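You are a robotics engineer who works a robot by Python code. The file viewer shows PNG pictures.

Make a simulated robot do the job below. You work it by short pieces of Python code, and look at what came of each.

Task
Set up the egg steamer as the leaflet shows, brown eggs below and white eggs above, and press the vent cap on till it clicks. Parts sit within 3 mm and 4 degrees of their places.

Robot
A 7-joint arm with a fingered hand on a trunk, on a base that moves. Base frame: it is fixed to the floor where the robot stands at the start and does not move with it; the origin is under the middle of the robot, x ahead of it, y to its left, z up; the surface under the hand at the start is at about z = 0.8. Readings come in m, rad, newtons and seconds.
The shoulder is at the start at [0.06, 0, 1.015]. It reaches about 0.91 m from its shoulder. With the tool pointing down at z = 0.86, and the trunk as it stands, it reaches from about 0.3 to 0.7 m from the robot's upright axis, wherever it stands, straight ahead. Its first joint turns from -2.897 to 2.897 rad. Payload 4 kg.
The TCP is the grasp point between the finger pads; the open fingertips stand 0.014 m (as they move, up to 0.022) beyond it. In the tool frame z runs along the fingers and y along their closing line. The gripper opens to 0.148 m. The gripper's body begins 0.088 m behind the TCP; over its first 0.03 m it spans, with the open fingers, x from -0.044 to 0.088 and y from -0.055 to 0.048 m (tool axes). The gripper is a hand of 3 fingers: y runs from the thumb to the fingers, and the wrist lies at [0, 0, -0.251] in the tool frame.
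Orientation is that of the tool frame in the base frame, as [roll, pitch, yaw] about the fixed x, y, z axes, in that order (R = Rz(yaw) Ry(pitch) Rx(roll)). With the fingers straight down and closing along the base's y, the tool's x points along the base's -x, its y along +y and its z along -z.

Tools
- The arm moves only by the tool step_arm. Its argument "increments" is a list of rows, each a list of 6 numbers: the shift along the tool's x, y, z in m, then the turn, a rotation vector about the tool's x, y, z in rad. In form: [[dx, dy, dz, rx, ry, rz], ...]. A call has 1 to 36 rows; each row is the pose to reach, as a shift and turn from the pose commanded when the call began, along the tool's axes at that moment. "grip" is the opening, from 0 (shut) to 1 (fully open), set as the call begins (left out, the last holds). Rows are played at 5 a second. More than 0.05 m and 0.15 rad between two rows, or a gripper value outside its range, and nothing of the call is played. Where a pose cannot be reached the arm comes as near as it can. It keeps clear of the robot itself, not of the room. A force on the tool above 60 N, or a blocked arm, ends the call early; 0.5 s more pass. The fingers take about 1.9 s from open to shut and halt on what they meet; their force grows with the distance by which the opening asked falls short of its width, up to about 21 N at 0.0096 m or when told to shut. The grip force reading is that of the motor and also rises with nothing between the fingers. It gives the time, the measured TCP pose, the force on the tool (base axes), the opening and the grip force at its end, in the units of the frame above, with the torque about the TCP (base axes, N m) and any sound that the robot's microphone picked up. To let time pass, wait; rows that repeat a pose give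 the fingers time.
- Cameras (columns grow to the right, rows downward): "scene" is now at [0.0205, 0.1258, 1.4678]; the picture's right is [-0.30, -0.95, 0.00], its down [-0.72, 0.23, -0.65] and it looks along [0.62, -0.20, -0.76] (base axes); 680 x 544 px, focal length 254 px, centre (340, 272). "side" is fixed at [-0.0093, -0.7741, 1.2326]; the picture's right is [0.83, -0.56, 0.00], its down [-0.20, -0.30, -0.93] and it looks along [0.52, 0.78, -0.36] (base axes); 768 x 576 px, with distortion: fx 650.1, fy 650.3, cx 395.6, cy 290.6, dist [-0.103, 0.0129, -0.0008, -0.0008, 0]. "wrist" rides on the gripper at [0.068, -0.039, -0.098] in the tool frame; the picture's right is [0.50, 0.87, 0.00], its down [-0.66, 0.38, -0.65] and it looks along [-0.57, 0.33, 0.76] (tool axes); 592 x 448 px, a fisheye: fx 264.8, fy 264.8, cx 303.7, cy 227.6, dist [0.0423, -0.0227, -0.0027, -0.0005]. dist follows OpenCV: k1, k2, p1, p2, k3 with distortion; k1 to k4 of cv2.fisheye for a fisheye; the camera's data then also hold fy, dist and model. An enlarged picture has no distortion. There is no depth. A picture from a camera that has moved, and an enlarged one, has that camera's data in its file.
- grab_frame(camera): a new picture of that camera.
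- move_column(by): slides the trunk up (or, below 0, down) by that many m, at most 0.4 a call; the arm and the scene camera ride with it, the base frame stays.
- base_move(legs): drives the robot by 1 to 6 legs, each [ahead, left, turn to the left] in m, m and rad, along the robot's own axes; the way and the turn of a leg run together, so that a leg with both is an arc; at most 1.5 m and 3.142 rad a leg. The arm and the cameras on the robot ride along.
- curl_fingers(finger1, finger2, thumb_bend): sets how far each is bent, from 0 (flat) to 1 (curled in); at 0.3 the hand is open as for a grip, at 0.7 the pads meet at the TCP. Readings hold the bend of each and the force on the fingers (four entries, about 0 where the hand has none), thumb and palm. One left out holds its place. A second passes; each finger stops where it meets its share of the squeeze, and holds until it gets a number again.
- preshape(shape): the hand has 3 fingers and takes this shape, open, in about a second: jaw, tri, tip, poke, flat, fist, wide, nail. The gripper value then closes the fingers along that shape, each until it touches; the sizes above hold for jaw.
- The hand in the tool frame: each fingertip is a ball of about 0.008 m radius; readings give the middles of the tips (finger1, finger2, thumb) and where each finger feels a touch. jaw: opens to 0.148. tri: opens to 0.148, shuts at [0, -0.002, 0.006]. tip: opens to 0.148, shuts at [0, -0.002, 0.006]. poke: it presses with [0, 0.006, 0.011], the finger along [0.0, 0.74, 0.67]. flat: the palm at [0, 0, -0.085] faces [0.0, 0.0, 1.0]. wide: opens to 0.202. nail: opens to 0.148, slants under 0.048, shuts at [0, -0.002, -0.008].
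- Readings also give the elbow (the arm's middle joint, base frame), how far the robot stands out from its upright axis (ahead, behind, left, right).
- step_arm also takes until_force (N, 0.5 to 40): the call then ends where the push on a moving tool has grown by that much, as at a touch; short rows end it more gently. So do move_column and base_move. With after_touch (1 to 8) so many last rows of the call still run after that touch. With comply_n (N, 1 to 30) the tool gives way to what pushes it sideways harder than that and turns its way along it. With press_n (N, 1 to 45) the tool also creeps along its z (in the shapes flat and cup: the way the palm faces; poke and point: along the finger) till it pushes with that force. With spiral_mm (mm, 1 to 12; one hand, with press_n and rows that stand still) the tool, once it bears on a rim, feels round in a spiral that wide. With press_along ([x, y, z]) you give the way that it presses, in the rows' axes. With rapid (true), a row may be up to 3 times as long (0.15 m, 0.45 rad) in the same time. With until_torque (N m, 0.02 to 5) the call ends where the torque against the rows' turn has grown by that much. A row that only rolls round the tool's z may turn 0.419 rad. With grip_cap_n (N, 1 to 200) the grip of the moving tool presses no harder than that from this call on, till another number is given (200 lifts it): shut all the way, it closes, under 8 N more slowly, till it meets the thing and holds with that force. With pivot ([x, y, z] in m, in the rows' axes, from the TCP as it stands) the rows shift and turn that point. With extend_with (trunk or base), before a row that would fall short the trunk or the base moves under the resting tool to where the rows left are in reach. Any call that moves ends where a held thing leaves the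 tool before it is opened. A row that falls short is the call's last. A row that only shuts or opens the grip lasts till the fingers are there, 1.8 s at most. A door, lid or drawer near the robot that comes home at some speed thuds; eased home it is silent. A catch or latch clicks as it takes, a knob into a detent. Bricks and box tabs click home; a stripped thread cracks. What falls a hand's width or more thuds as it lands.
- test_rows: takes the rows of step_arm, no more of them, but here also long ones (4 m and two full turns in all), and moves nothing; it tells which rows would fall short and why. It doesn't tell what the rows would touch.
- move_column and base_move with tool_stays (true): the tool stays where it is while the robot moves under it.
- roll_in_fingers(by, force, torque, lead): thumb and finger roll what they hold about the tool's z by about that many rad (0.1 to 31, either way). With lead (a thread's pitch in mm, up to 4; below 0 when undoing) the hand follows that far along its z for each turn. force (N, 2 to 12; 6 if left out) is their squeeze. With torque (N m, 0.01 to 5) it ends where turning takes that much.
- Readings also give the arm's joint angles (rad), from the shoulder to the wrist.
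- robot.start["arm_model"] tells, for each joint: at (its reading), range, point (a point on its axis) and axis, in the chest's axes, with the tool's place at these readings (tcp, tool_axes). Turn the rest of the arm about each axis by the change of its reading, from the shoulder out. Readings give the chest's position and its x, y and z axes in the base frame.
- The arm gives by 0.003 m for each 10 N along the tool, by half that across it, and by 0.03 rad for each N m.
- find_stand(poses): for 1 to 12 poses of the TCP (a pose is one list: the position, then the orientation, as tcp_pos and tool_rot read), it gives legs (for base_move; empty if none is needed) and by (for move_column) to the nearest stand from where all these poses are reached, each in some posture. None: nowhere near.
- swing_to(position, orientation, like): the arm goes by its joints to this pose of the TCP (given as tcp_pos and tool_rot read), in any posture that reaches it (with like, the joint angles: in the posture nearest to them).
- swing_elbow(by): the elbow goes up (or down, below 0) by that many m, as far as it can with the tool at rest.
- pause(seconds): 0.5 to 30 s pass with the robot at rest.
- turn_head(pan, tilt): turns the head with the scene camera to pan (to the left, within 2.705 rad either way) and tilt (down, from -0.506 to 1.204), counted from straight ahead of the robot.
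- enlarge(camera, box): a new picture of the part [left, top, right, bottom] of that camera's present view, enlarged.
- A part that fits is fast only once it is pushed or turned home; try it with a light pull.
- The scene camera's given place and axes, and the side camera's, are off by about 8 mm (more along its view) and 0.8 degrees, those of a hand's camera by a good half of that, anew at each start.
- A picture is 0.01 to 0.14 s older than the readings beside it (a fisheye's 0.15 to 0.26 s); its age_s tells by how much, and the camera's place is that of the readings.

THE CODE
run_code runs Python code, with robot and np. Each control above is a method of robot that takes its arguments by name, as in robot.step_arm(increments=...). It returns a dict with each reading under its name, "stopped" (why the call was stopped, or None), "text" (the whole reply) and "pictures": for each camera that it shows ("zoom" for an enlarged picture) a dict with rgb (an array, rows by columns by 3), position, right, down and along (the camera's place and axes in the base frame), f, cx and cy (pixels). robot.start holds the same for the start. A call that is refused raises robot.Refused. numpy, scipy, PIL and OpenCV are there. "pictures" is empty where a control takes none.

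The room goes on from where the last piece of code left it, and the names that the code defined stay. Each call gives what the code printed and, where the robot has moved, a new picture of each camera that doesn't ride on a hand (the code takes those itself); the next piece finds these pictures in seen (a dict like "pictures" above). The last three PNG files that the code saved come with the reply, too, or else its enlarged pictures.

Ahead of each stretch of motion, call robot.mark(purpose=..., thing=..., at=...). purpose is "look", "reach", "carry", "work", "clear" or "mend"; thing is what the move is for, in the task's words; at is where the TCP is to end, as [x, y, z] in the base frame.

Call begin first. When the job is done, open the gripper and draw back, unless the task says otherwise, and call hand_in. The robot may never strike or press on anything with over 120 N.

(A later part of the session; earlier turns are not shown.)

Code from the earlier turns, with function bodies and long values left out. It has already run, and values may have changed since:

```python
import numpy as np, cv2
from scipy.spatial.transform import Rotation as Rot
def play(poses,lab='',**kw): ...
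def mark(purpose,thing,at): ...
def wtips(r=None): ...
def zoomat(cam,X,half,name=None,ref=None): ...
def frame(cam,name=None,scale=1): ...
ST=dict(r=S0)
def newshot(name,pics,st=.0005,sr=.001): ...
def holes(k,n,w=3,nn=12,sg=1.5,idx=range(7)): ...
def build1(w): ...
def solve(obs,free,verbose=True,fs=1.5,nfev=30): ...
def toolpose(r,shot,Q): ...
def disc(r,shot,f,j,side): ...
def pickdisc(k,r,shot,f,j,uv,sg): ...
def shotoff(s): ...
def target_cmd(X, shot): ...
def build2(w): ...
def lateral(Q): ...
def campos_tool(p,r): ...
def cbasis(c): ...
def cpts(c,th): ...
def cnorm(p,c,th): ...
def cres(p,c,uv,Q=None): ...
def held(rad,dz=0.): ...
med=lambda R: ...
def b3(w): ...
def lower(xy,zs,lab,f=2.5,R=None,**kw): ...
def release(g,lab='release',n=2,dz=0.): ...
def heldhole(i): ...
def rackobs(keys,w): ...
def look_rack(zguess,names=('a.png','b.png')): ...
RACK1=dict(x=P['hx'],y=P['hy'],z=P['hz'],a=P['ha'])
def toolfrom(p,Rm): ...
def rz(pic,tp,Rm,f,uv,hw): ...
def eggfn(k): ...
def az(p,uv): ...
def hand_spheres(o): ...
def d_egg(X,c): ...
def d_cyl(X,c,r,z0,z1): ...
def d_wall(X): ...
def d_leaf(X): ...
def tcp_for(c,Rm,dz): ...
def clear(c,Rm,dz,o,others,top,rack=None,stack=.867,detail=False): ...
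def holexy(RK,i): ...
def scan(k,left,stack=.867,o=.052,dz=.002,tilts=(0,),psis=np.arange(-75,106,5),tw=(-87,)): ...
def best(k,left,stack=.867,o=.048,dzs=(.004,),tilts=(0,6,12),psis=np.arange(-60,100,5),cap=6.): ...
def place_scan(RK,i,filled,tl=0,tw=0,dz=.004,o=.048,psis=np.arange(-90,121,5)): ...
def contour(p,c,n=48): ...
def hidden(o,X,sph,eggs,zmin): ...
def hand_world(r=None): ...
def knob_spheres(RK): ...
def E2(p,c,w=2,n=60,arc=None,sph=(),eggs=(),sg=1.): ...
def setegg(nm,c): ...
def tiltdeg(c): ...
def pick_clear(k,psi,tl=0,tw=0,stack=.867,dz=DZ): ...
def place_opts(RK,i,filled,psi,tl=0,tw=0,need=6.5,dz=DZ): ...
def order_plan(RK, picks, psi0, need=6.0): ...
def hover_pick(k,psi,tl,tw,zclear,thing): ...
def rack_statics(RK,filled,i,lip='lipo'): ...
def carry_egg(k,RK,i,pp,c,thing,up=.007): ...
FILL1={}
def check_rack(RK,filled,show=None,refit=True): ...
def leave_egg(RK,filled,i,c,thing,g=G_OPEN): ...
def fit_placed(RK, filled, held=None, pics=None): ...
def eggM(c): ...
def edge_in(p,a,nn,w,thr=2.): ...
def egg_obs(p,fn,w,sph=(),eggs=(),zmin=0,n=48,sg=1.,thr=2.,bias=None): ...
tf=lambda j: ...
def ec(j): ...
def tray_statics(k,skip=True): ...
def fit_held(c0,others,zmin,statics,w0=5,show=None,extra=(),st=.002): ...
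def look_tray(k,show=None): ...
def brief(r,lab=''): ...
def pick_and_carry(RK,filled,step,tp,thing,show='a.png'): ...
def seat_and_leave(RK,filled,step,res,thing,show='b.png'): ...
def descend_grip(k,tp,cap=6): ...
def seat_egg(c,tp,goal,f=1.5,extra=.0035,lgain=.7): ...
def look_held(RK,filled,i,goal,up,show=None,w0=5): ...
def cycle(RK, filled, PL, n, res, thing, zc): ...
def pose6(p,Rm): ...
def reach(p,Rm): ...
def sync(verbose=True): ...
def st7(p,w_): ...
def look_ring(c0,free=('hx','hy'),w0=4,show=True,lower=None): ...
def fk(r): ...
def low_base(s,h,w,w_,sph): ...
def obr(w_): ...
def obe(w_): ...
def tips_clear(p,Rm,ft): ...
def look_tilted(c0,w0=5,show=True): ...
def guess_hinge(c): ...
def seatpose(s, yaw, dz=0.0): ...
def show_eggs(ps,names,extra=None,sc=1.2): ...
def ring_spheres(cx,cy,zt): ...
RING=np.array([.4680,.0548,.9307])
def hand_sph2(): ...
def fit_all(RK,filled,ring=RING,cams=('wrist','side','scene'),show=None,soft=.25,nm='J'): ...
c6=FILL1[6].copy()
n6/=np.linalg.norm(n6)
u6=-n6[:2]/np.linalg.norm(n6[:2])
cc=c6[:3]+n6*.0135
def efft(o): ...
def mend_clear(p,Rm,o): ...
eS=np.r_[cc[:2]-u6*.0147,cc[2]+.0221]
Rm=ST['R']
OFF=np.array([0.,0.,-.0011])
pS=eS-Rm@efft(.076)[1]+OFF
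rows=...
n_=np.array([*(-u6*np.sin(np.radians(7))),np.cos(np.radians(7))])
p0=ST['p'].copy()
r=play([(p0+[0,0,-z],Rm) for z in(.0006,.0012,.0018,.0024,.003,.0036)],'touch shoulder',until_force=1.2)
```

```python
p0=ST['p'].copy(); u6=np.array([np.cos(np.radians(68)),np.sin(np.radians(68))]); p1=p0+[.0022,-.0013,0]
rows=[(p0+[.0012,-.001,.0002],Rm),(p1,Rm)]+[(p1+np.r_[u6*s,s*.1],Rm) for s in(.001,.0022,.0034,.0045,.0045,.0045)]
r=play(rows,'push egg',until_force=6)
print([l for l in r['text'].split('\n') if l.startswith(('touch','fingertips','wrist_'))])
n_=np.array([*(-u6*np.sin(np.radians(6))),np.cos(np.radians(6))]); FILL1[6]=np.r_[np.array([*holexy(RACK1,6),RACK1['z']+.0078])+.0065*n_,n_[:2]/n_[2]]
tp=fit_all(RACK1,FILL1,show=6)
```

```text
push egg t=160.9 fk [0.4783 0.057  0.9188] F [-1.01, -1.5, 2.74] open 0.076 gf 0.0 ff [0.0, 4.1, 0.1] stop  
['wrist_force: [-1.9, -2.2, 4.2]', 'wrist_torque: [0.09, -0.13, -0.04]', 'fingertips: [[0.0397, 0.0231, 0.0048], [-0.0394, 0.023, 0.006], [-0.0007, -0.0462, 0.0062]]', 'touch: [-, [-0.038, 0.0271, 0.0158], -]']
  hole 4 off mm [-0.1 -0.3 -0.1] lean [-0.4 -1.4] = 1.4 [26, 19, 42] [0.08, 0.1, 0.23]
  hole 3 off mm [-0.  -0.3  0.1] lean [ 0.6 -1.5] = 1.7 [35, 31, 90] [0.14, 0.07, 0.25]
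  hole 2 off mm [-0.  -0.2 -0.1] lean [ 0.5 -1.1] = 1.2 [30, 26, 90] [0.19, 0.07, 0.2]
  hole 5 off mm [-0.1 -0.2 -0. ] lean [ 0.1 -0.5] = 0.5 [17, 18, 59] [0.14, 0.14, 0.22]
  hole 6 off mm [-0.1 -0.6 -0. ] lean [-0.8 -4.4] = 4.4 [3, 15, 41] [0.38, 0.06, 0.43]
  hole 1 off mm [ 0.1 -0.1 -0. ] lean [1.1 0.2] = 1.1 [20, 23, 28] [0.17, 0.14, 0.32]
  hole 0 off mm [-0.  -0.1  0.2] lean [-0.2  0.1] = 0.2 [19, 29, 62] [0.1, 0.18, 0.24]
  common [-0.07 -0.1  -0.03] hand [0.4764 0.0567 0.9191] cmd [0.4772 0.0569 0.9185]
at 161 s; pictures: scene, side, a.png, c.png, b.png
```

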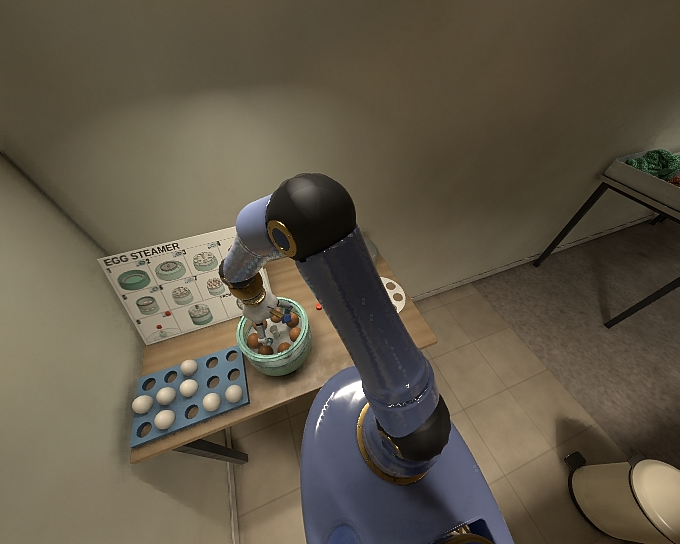

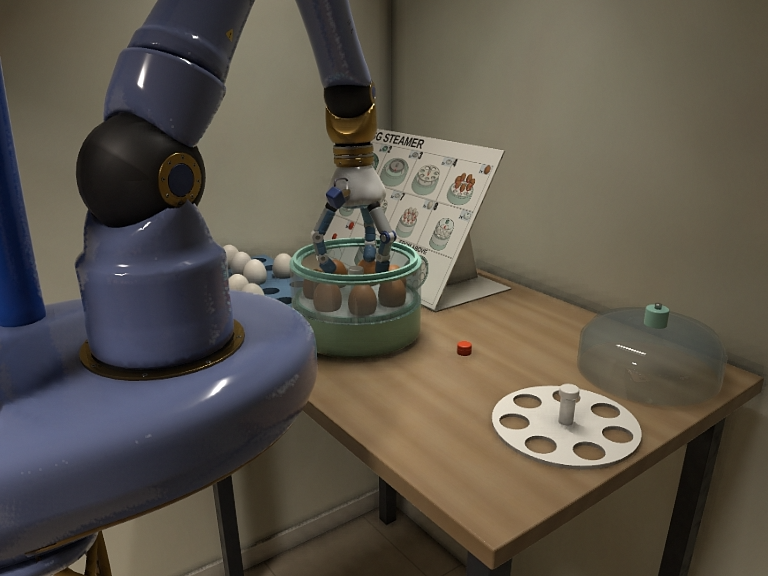

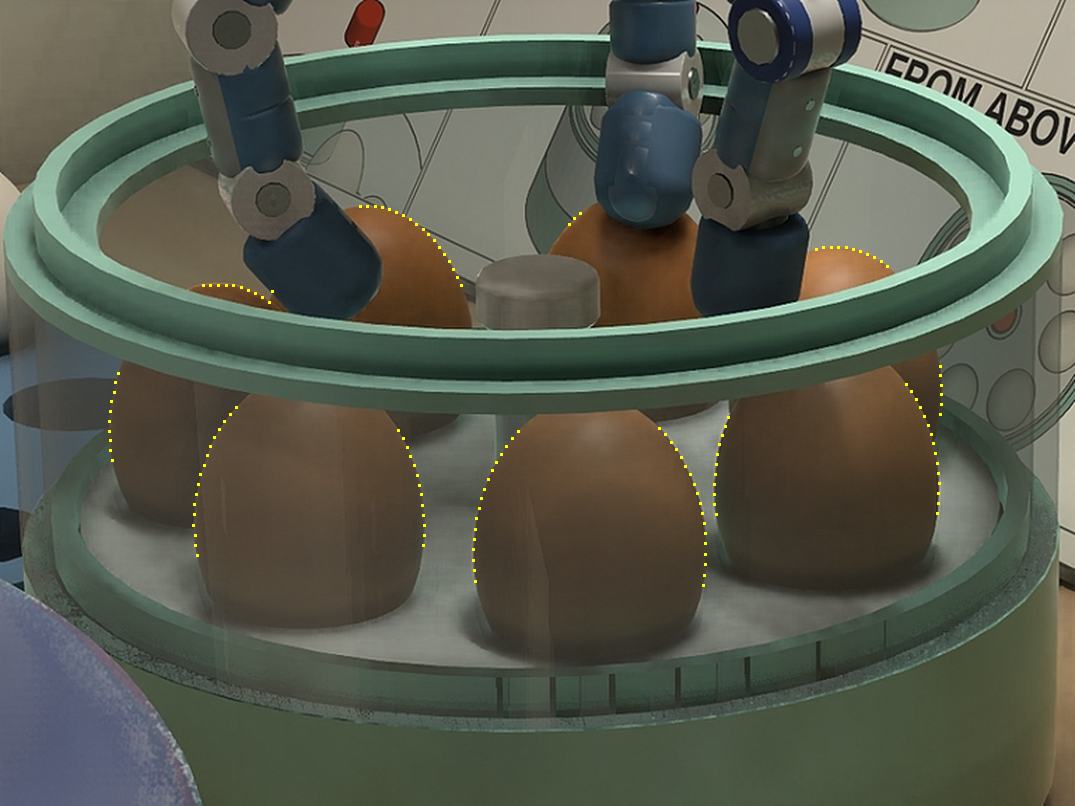

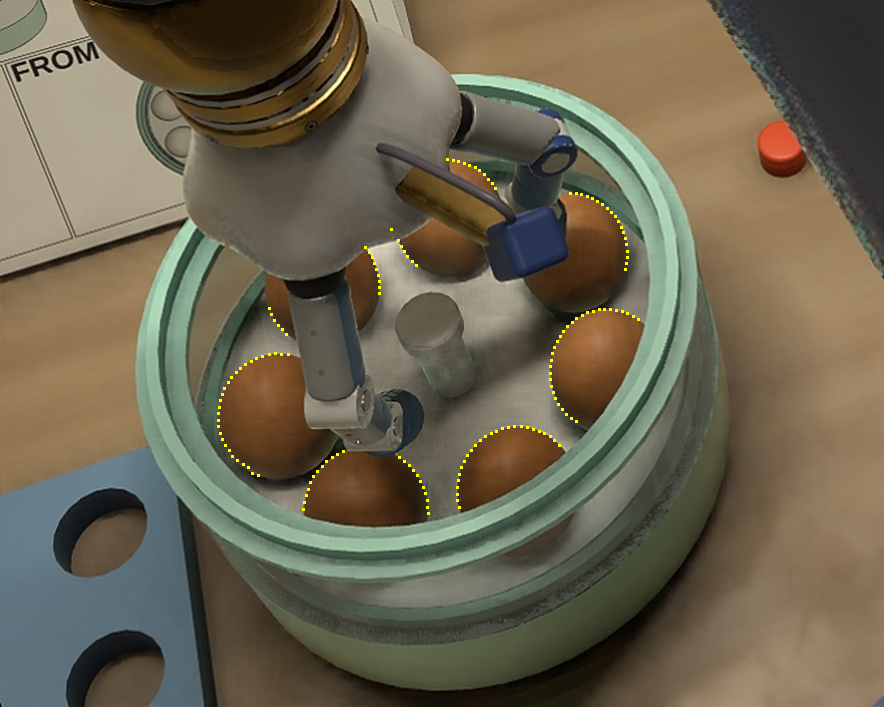

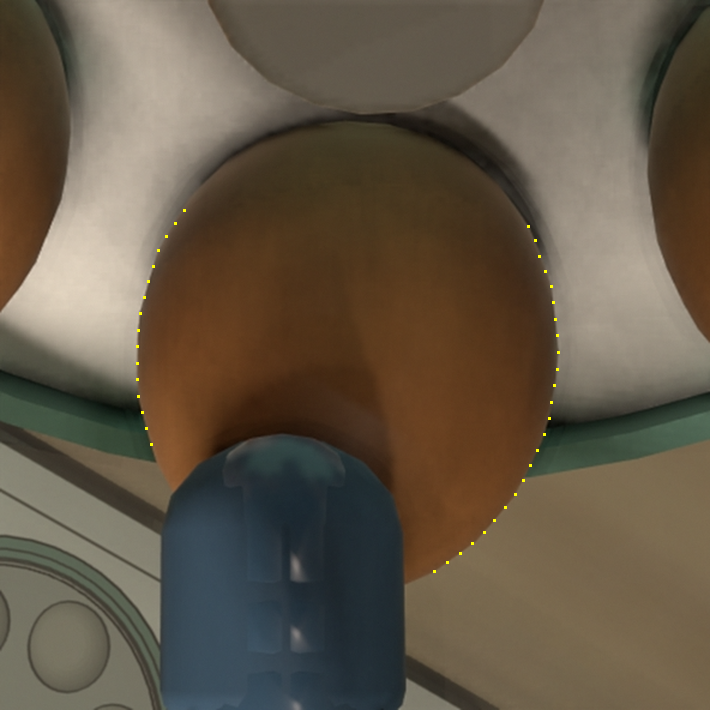

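```python
p0=ST['p'].copy(); u6=np.array([np.cos(np.radians(80)),np.sin(np.radians(80))])
rows=[(p0+np.r_[u6*s,s*.16],Rm) for s in(.0008,.0017,.0025,.0025)]
pe=rows[-1][0]; rows+=[(pe+np.r_[-u6*.0007,.002],Rm),(pe+np.r_[-u6*.001,.008],Rm),(pe+np.r_[-u6*.001,.014],Rm),(pe+np.r_[-u6*.001,.015],Rm),(pe+np.r_[-u6*.001,.015],Rm)]
r=play(rows,'push egg and lift')
n_=np.array([0,0,1.]); FILL1[6]=np.r_[np.array([*holexy(RACK1,6),RACK1['z']+.0078])+.0065*n_,n_[:2]/n_[2]]
tp=fit_all(RACK1,FILL1,show=6)
```

```text
push egg and lift t=162.8 fk [0.4791 0.0597 0.9339] F [0.2, 0.1, 0.3] open 0.076 gf 0.0 ff [0.0, 0.0, 0.0] stop  
  hole 4 off mm [-0.  -0.2 -0.1] lean [-0.4 -1. ] = 1.0 [26, 18, 52] [0.13, 0.07, 0.22]
  hole 3 off mm [ 0.1 -0.2 -0. ] lean [ 0.8 -0.9] = 1.2 [35, 31, 90] [0.14, 0.09, 0.22]
  hole 2 off mm [ 0.1 -0.  -0.1] lean [ 0.6 -1.1] = 1.3 [31, 26, 90] [0.1, 0.09, 0.19]
  hole 5 off mm [ 0.  -0.1 -0.1] lean [ 0.1 -0.3] = 0.3 [27, 18, 51] [0.08, 0.07, 0.2]
  hole 6 off mm [0.4 0.3 0.2] lean [3.5 4.2] = 5.5 [19, 11, 46] [0.08, 0.03, 0.33]
  hole 1 off mm [ 0.2  0.3 -0. ] lean [ 1.5 -1.9] = 2.5 [20, 31, 41] [0.25, 0.21, 0.39]
  hole 0 off mm [ 0.1  0.  -0. ] lean [0.6 0.9] = 1.1 [18, 26, 55] [0.12, 0.18, 0.25]
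  common [ 0.01 -0.08 -0.05] hand [0.4778 0.0588 0.9329] cmd [0.4775 0.0583 0.9339]
at 163 s; pictures: scene, side, a.png, c.png, b.png
```

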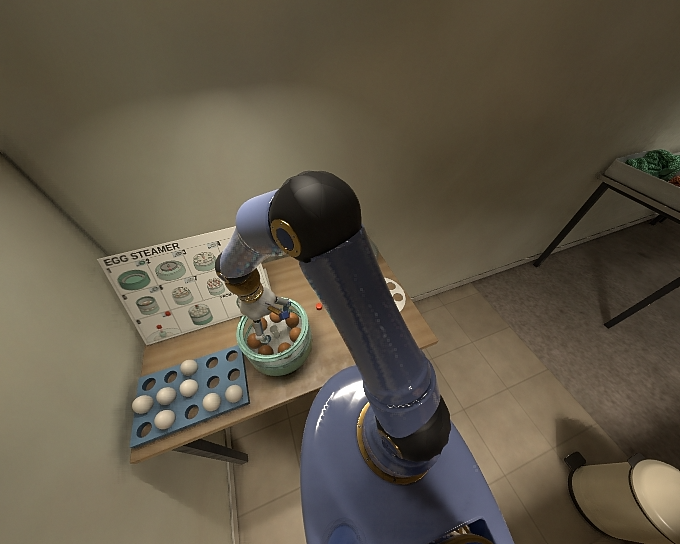

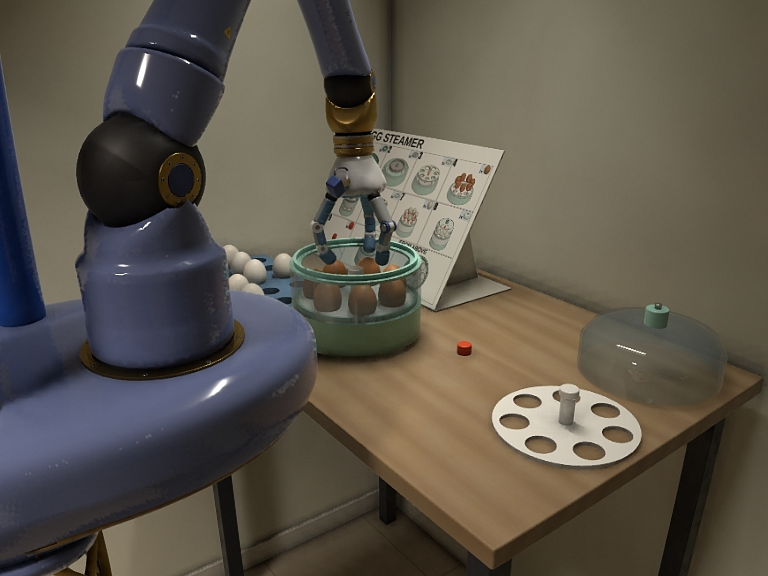

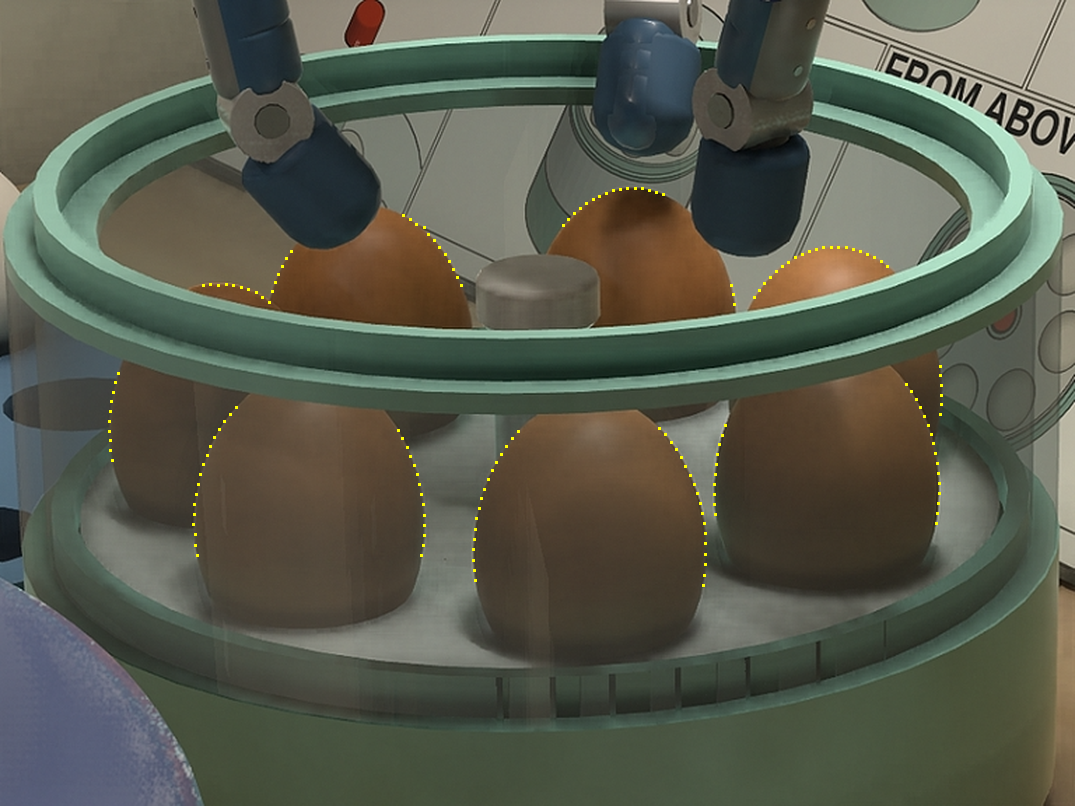

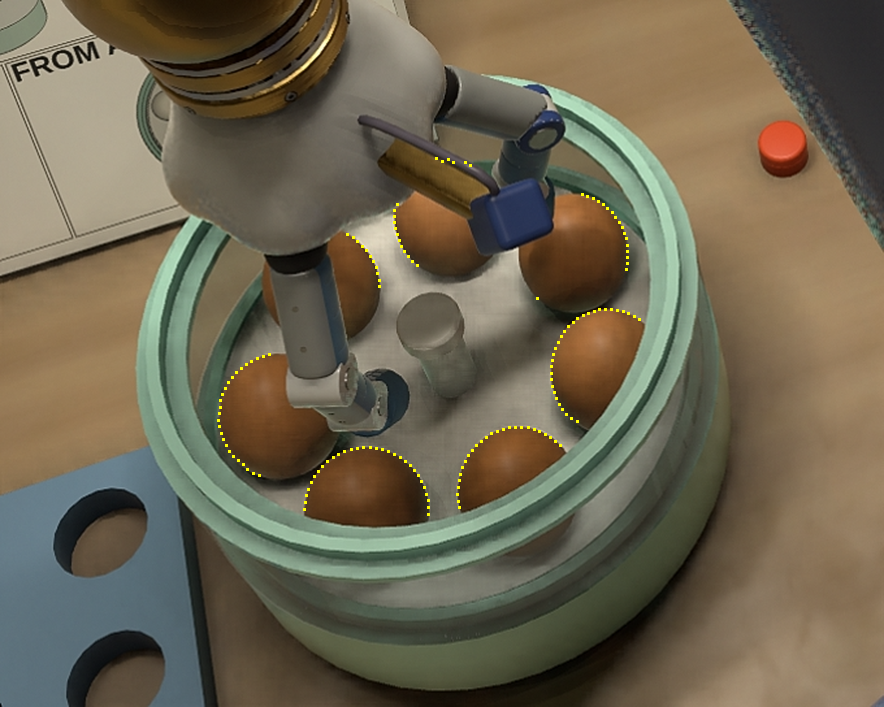

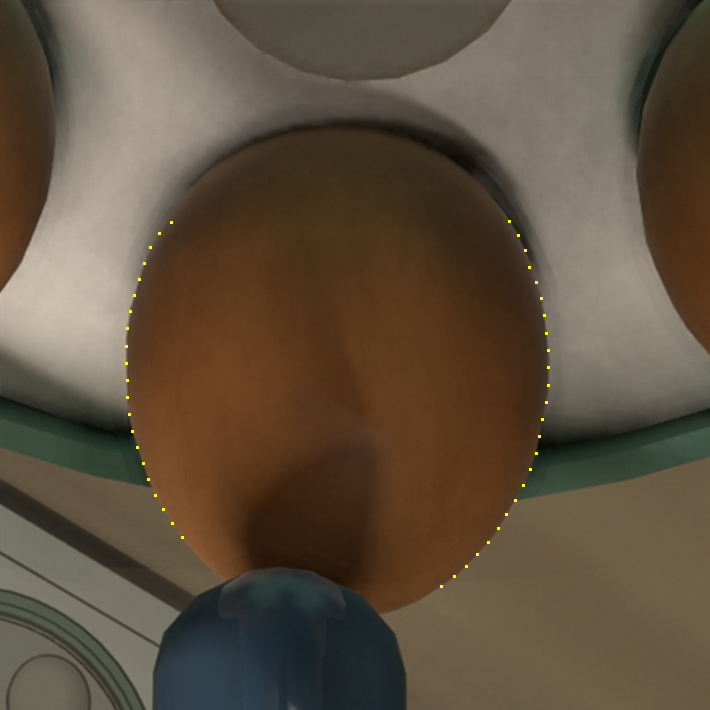

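```python
tp=fit_all(RACK1,FILL1)
F2={j:v.copy() for j,v in FILL1.items()}
print('without wrist'); fit_all(RACK1,F2,cams=('side','scene'),nm='K')
F2={j:v.copy() for j,v in FILL1.items()}
print('loose'); fit_all(RACK1,F2,soft=2.,nm='K')
```

```text
hole 4 off mm [-0.1 -0.2 -0.1] lean [-0.4 -1.1] = 1.2 [26, 18, 52] [0.12, 0.08, 0.21]
  hole 3 off mm [ 0.1 -0.2 -0. ] lean [ 0.8 -1. ] = 1.3 [35, 31, 90] [0.12, 0.08, 0.24]
  hole 2 off mm [ 0.  -0.1 -0.1] lean [ 0.6 -0.8] = 1.0 [30, 27, 90] [0.13, 0.09, 0.16]
  hole 5 off mm [ 0.  -0.1 -0.1] lean [ 0.2 -0.3] = 0.4 [27, 18, 51] [0.08, 0.05, 0.19]
  hole 6 off mm [0.4 0.3 0.2] lean [3.3 4. ] = 5.2 [19, 11, 46] [0.08, 0.08, 0.3]
  hole 1 off mm [ 0.2  0.3 -0.1] lean [ 1.5 -1.9] = 2.4 [20, 31, 40] [0.26, 0.22, 0.35]
  hole 0 off mm [ 0.1  0.  -0. ] lean [0.6 0.8] = 1.0 [18, 26, 55] [0.11, 0.15, 0.29]
  common [ 0.   -0.07 -0.05] hand [0.4777 0.0588 0.9329] cmd [0.4775 0.0583 0.9339]
without wrist
  hole 4 off mm [-0.1 -0.3 -0.1] lean [-0.6 -1.9] = 2.0 [26, 18] [0.12, 0.07]
  hole 3 off mm [ 0.1 -0.2 -0. ] lean [ 1.  -1.1] = 1.4 [35, 31] [0.15, 0.12]
  hole 2 off mm [-0.  -0.2 -0.1] lean [ 0.5 -0.9] = 1.1 [31, 27] [0.13, 0.07]
  hole 5 off mm [-0.  -0.2 -0.1] lean [ 0.  -0.9] = 0.9 [28, 18] [0.1, 0.06]
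  hole 6 off mm [0.3 0.2 0.3] lean [3.1 2.9] = 4.2 [19, 11] [0.07, 0.15]
  hole 1 off mm [ 0.2 -0.  -0.1] lean [1.7 0.4] = 1.8 [20, 31] [0.1, 0.11]
  hole 0 off mm [ 0.1 -0.  -0.1] lean [1.  0.6] = 1.2 [18, 26] [0.14, 0.19]
  common [-0.04 -0.08 -0.07] hand [0.4785 0.0574 0.9341] cmd [0.4775 0.0583 0.9339]
loose
  hole 4 off mm [-0.1 -0.3 -0.1] lean [-0.3 -1.3] = 1.3 [26, 18, 52] [0.12, 0.09, 0.19]
  hole 3 off mm [ 0.1 -0.2  0. ] lean [ 0.7 -1.3] = 1.5 [35, 31, 90] [0.11, 0.08, 0.25]
  hole 2 off mm [ 0.  -0.1 -0.2] lean [ 0.7 -0.9] = 1.1 [30, 27, 90] [0.14, 0.06, 0.15]
  hole 5 off mm [-0.  -0.2 -0.1] lean [0.4 0. ] = 0.4 [27, 18, 51] [0.08, 0.1, 0.22]
  hole 6 off mm [0.3 0.1 0.2] lean [3.4 4.1] = 5.3 [19, 11, 46] [0.07, 0.14, 0.3]
  hole 1 off mm [0.2 0.2 0. ] lean [ 1.3 -2.3] = 2.6 [20, 31, 41] [0.2, 0.23, 0.37]
  hole 0 off mm [ 0.1 -0.1  0. ] lean [0.2 0.6] = 0.7 [18, 26, 55] [0.1, 0.2, 0.25]
  common [-0.   -0.08 -0.01] hand [0.4777 0.0587 0.9329] cmd [0.4775 0.0583 0.9339]
at 163 s; pictures: 879_zoom.png, 880_zoom.png, 881_zoom.png
```

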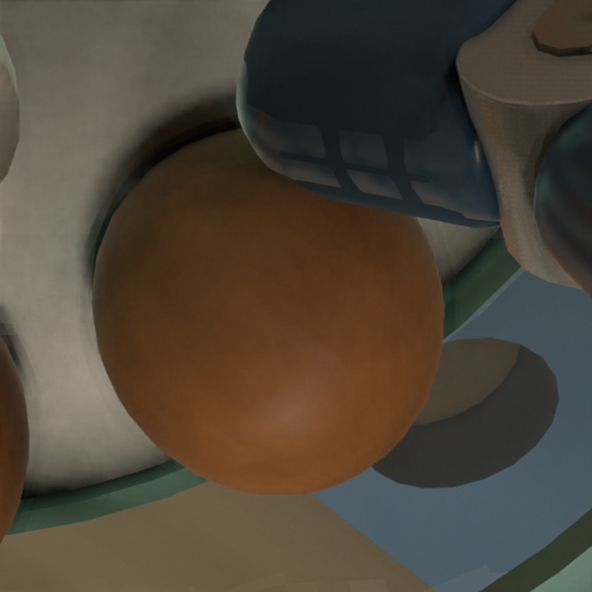

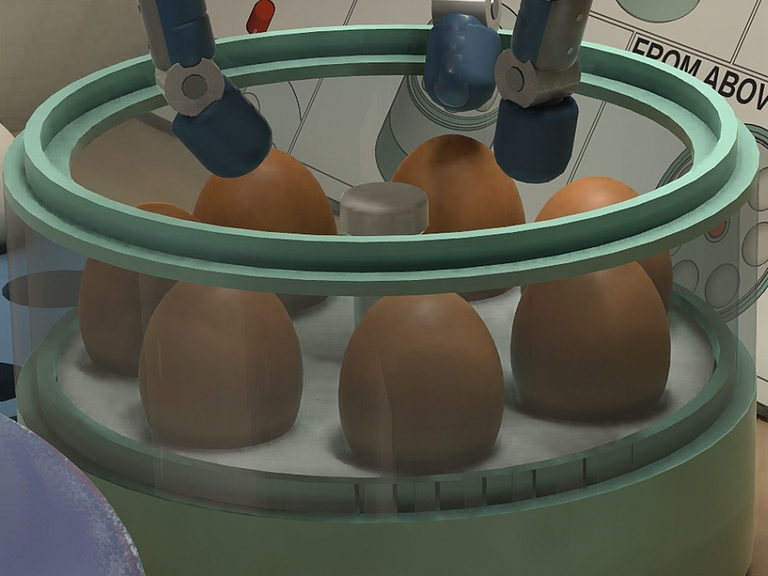

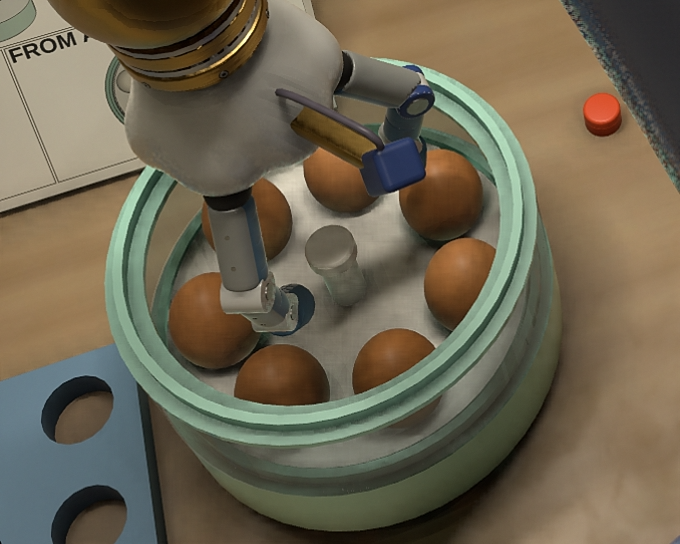

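```python
Rm=ST['R']; p0=ST['p'].copy(); cc=np.array([.5158,.0985,.8918]); u6=np.array([np.cos(np.radians(48)),np.sin(np.radians(48))])
tipt=np.array([-.0624,.036,.006]); pT=np.r_[cc[:2]+u6*.0082,.9130]-Rm@tipt; print(pT, (pT+np.array([[.0624,.036,.006],tipt,[0,-.072,.006]])@Rm.T))
print(tips_clear(pT,Rm,[[.0624,.036,.006],tipt,[0,-.072,.006]]),tips_clear(pT-np.r_[u6*.0035,0],Rm,[[.0624,.036,.006],tipt,[0,-.072,.006]]))
pT=pT+[.0004,0,-.0004]
mark('mend','leaning brown egg',pT-np.r_[u6*.003,0])
rows=[(np.r_[p0[:2]+(pT-p0)[:2]*s,z],Rm) for s,z in[(.5,p0[2]),(.95,p0[2]-.001),(1,p0[2]-.003),(1,pT[2]+.006),(1,pT[2]+.004),(1,pT[2]+.004),(1,pT[2]+.004)]]
r=play(rows,'over outer shoulder',grip=.865)
print([l for l in r['text'].split('\n') if l.startswith(('touch','fingertips','wrist_'))])
c,tp=look_tilted(np.array([.468,.0548,.9307,0,0]),3)
print(tp+np.array([[.0624,.036,.006],tipt,[0,-.072,.006]])@Rm.T)
```

```text
[0.4676 0.057  0.922 ] [[ 0.3992  0.0788  0.9141]
 [ 0.5213  0.1046  0.913 ]
 [ 0.4826 -0.0137  0.921 ]]
[6.1, -1.4, 11.6] [8.4, -2.5, 13.6]
over outer shoulder t=164.3 fk [0.4689 0.0577 0.9251] F [-0.3, -0.29, -0.36] open 0.1265 gf 0.1 ff [0.0, 0.0, 0.0] stop  
['wrist_force: [0.1, -0.5, 0.3]', 'wrist_torque: [-0.01, 0.04, 0.01]', 'fingertips: [[0.063, 0.0361, 0.0064], [-0.0629, 0.036, 0.0056], [-0.0002, -0.072, 0.0069]]']
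  ring [0.468  0.0549 0.9306] tilt 0.0 toward 45 [0.08, 0.07, 0.07, 0.13, 0.1, 0.28, 0.12] hand [0.468  0.0578 0.9259]
  low edge gap to lip mm 0.1 (least near it -0.0) low z 0.8586151342337897 high z 0.8586584804542896 bottom centre off [0.7 1.2] tips [8.8, 3.0, 13.6]
   ['fingertips: [[0.063, 0.0361, 0.0064], [-0.0629, 0.036, 0.0056], [-0.0002, -0.072, 0.0069]]']
[[ 0.3995  0.0796  0.918 ]
 [ 0.5216  0.1054  0.9169]
 [ 0.4829 -0.0129  0.9249]]
at 164 s; pictures: scene, side, a.png, b.png
```

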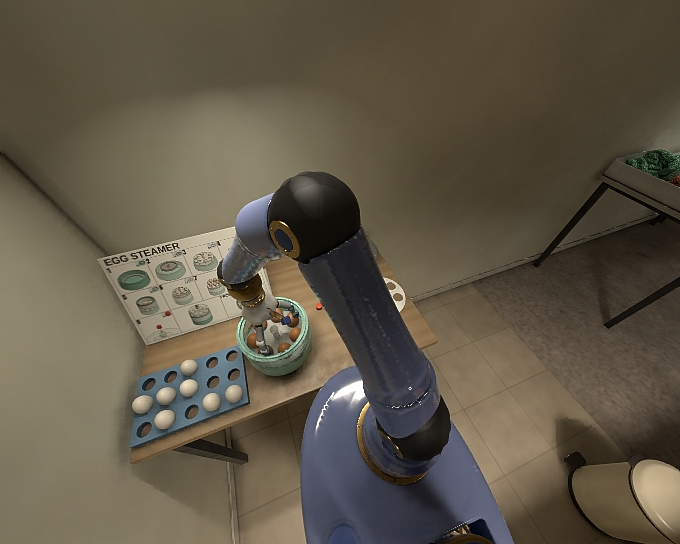

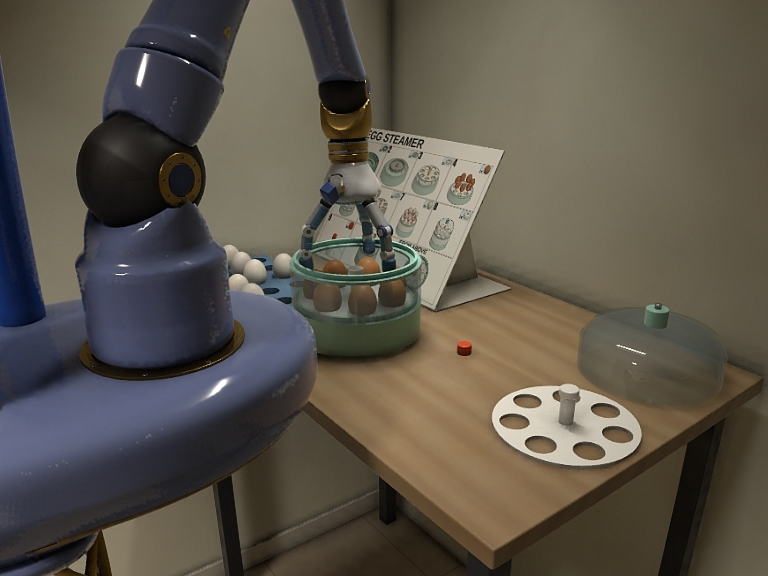

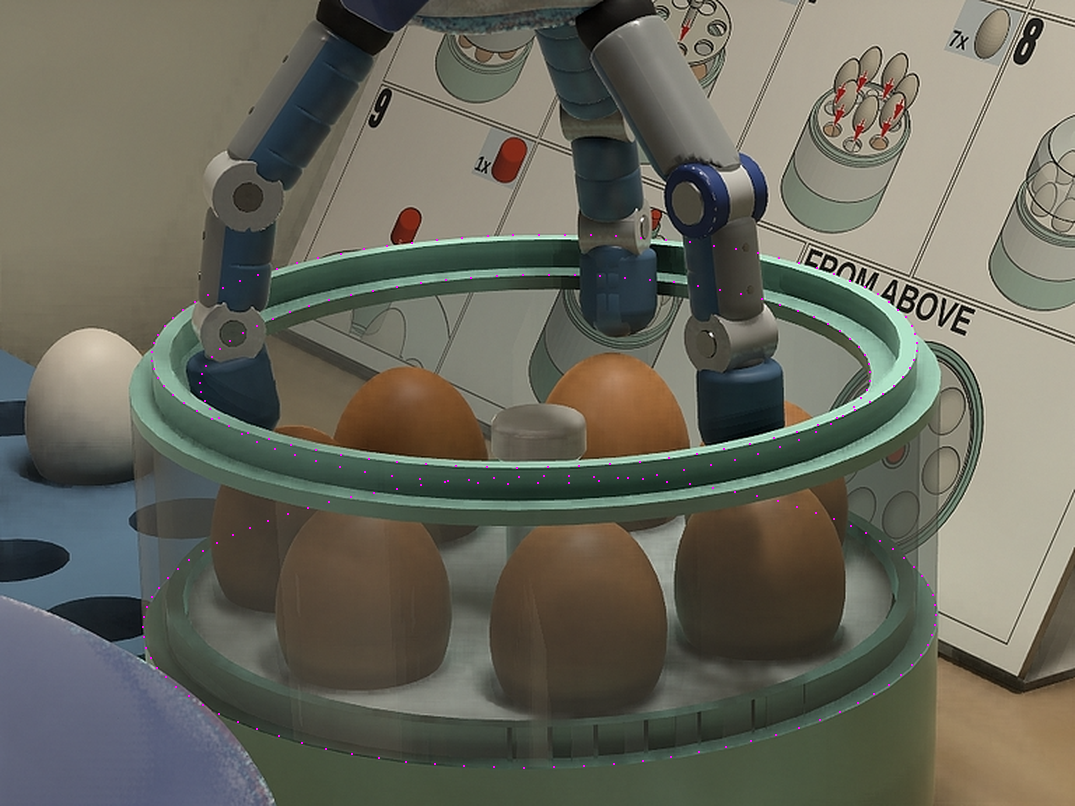

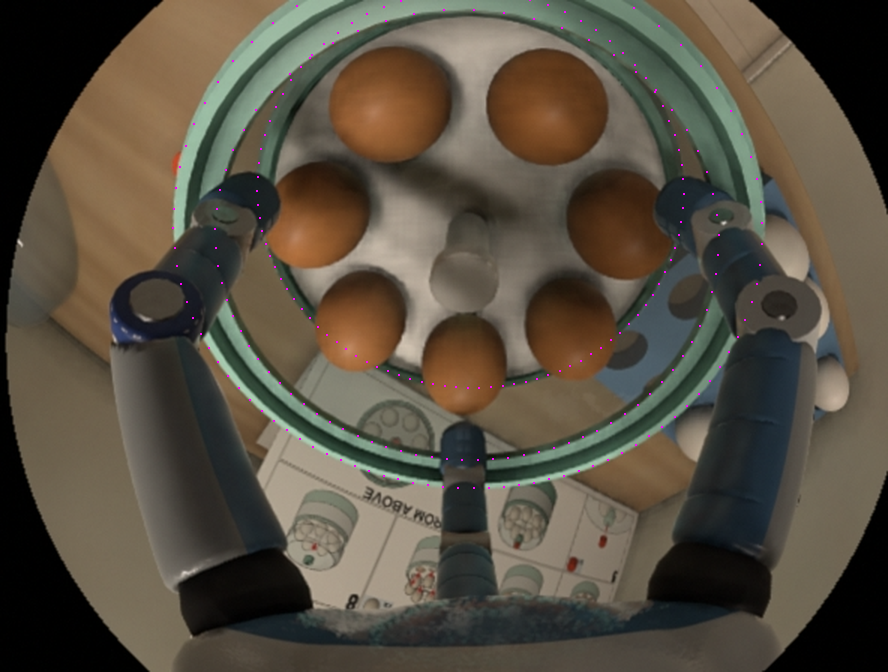

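```python
p0=ST['p'].copy()
r=play([(p0+[-.0001,-.0003,-z],Rm) for z in(.0012,.0022,.0029,.0035,.0041,.0047,.0053,.0059)],'touch shoulder',until_force=1.2)
print([l for l in r['text'].split('\n') if l.startswith(('touch','fingertips','wrist_'))])
if r['stopped']: ST['p']=np.array([p0[0]-.0001,p0[1]-.0003,fk(r)[2]-.0004])
print(ST['p']-p0)
tp=fit_all(RACK1,FILL1,show=6)
```

```text
touch shoulder t=166.7 fk [0.4693 0.0578 0.9201] F [0.1, 0.0, 0.3] open 0.1281 gf 0.1 ff [0.0, 0.8, 0.1] stop stopped in row 8: the force on the tool changed by as much a 
['wrist_force: [0.1, 0.0, 0.3]', 'wrist_torque: [0.05, -0.07, 0.0]', 'fingertips: [[0.063, 0.0361, 0.0064], [-0.0619, 0.0357, 0.0059], [-0.0002, -0.072, 0.0069]]', 'touch: [-, [-0.0592, 0.0355, 0.0129], -]']
[-0.0001 -0.0003 -0.0059]
  hole 4 off mm [-0.1 -0.2 -0.1] lean [-0.5 -1.3] = 1.4 [26, 10, 50] [0.14, 0.31, 0.2]
  hole 3 off mm [ 0.  -0.2 -0. ] lean [ 0.8 -1.2] = 1.5 [35, 22, 90] [0.14, 0.11, 0.25]
  hole 2 off mm [ 0.  -0.1 -0.1] lean [ 0.3 -1.6] = 1.7 [30, 27, 90] [0.17, 0.04, 0.23]
  hole 5 off mm [-0.  -0.1 -0.1] lean [-0.1 -0.4] = 0.4 [9, 12, 63] [0.21, 0.13, 0.24]
  hole 6 off mm [0.4 0.3 0.1] lean [3.2 4.3] = 5.3 [16, 4, 47] [0.08, 0.12, 0.25]
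  hole 1 off mm [ 0.1 -0.  -0.1] lean [1.2 0.4] = 1.3 [17, 19, 52] [0.12, 0.13, 0.18]
  hole 0 off mm [ 0.1 -0.   0. ] lean [0.4 0.5] = 0.7 [34, 27, 64] [0.16, 0.16, 0.2]
  common [-0.01 -0.08 -0.06] hand [0.4673 0.0573 0.9199] cmd [0.4679 0.0567 0.9197]
at 167 s; pictures: scene, side, a.png, c.png, b.png
```

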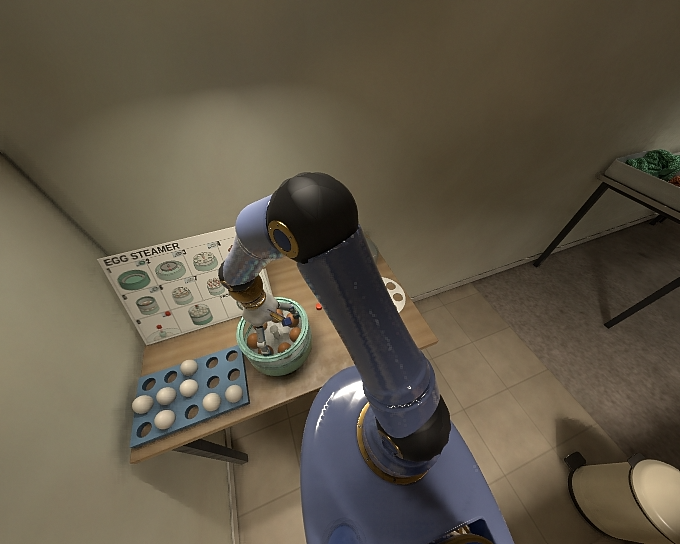

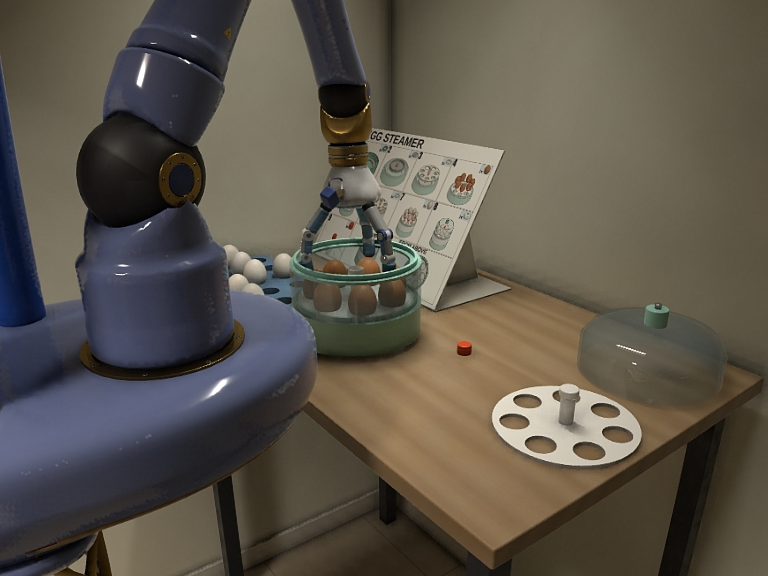

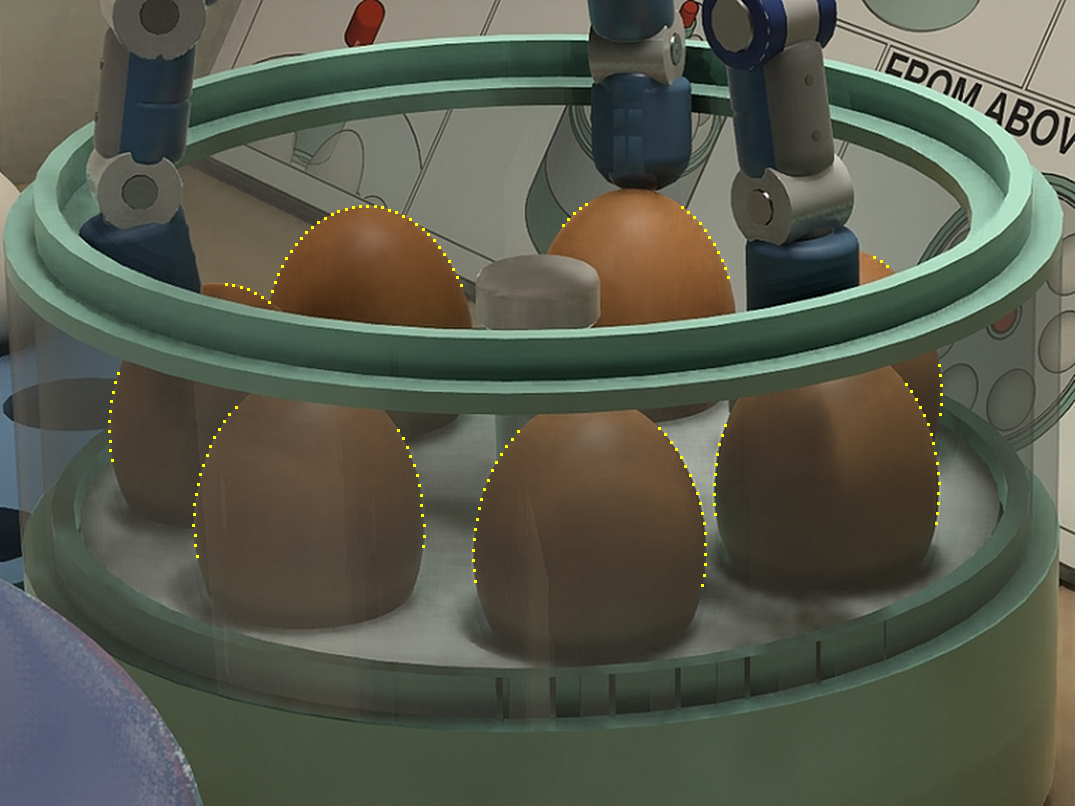

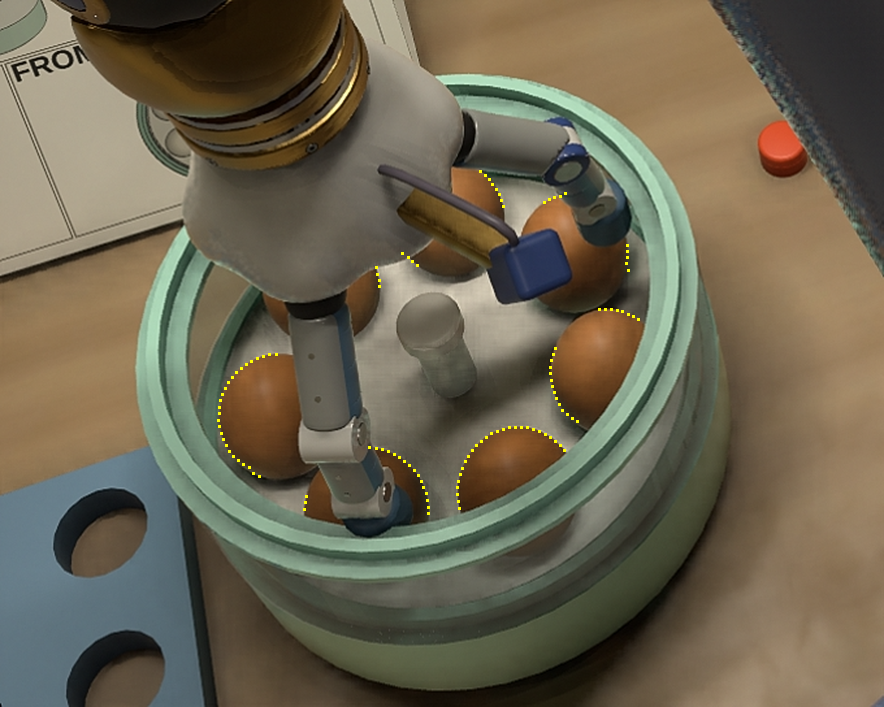

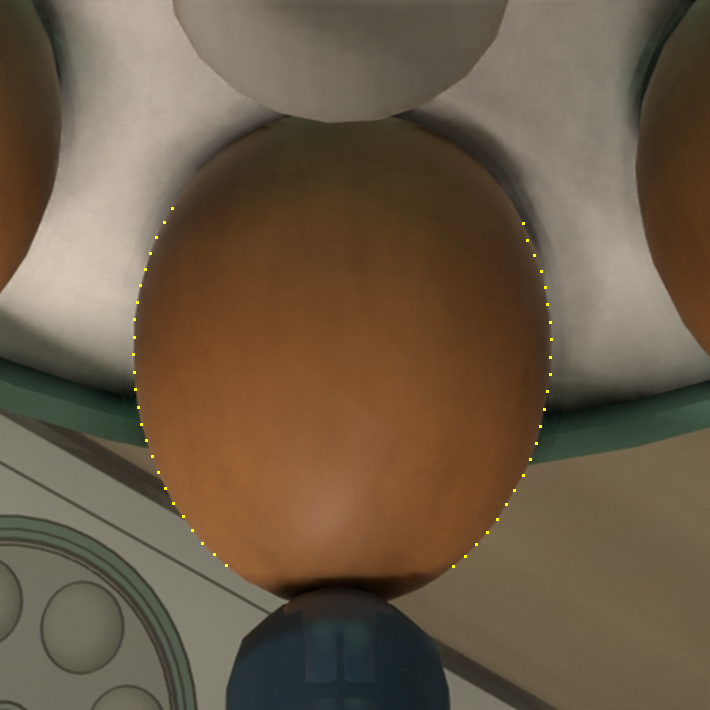

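```python
p0=ST['p'].copy(); u6=-np.array([np.cos(np.radians(52)),np.sin(np.radians(52))])
r=play([(p0+np.r_[u6*s,s*.12],Rm) for s in(.0008,.0016,.0023,.0023,.0023)],'ease egg',until_force=5)
print([l for l in r['text'].split('\n') if l.startswith(('touch','fingertips','wrist_'))])
tp=fit_all(RACK1,FILL1,show=6)
```

```text
ease egg t=167.9 fk [0.467  0.0554 0.9206] F [-0.07, -0.22, 0.27] open 0.128 gf 0.1 ff [0.0, 0.4, 0.0] stop  
['wrist_force: [0.4, 0.1, 1.0]', 'wrist_torque: [0.05, -0.02, 0.02]', 'fingertips: [[0.063, 0.0361, 0.0064], [-0.0619, 0.0357, 0.0059], [-0.0002, -0.072, 0.0069]]', 'touch: [-, [-0.0598, 0.0343, 0.0129], -]']
  hole 4 off mm [-0.1 -0.2 -0.1] lean [-0.7 -1.4] = 1.6 [26, 9, 50] [0.13, 0.26, 0.22]
  hole 3 off mm [-0.  -0.2 -0. ] lean [ 0.7 -1.3] = 1.5 [35, 20, 90] [0.13, 0.13, 0.27]
  hole 2 off mm [-0.1 -0.2 -0.1] lean [ 0.3 -1.4] = 1.5 [30, 26, 90] [0.18, 0.09, 0.21]
  hole 5 off mm [-0.1 -0.1 -0.1] lean [-0.3 -0.4] = 0.5 [10, 12, 63] [0.1, 0.18, 0.28]
  hole 6 off mm [-0.1 -0.  -0.1] lean [-0.3  0.8] = 0.9 [16, 5, 47] [0.06, 0.11, 0.28]
  hole 1 off mm [ 0.1  0.  -0.1] lean [1.3 0.8] = 1.5 [17, 15, 52] [0.1, 0.09, 0.17]
  hole 0 off mm [-0. -0.  0.] lean [0.4 0.5] = 0.7 [34, 28, 64] [0.15, 0.14, 0.17]
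  common [-0.08 -0.08 -0.07] hand [0.4655 0.055  0.9206] cmd [0.4665 0.0549 0.92  ]
at 168 s; pictures: scene, side, a.png, c.png, b.png
```

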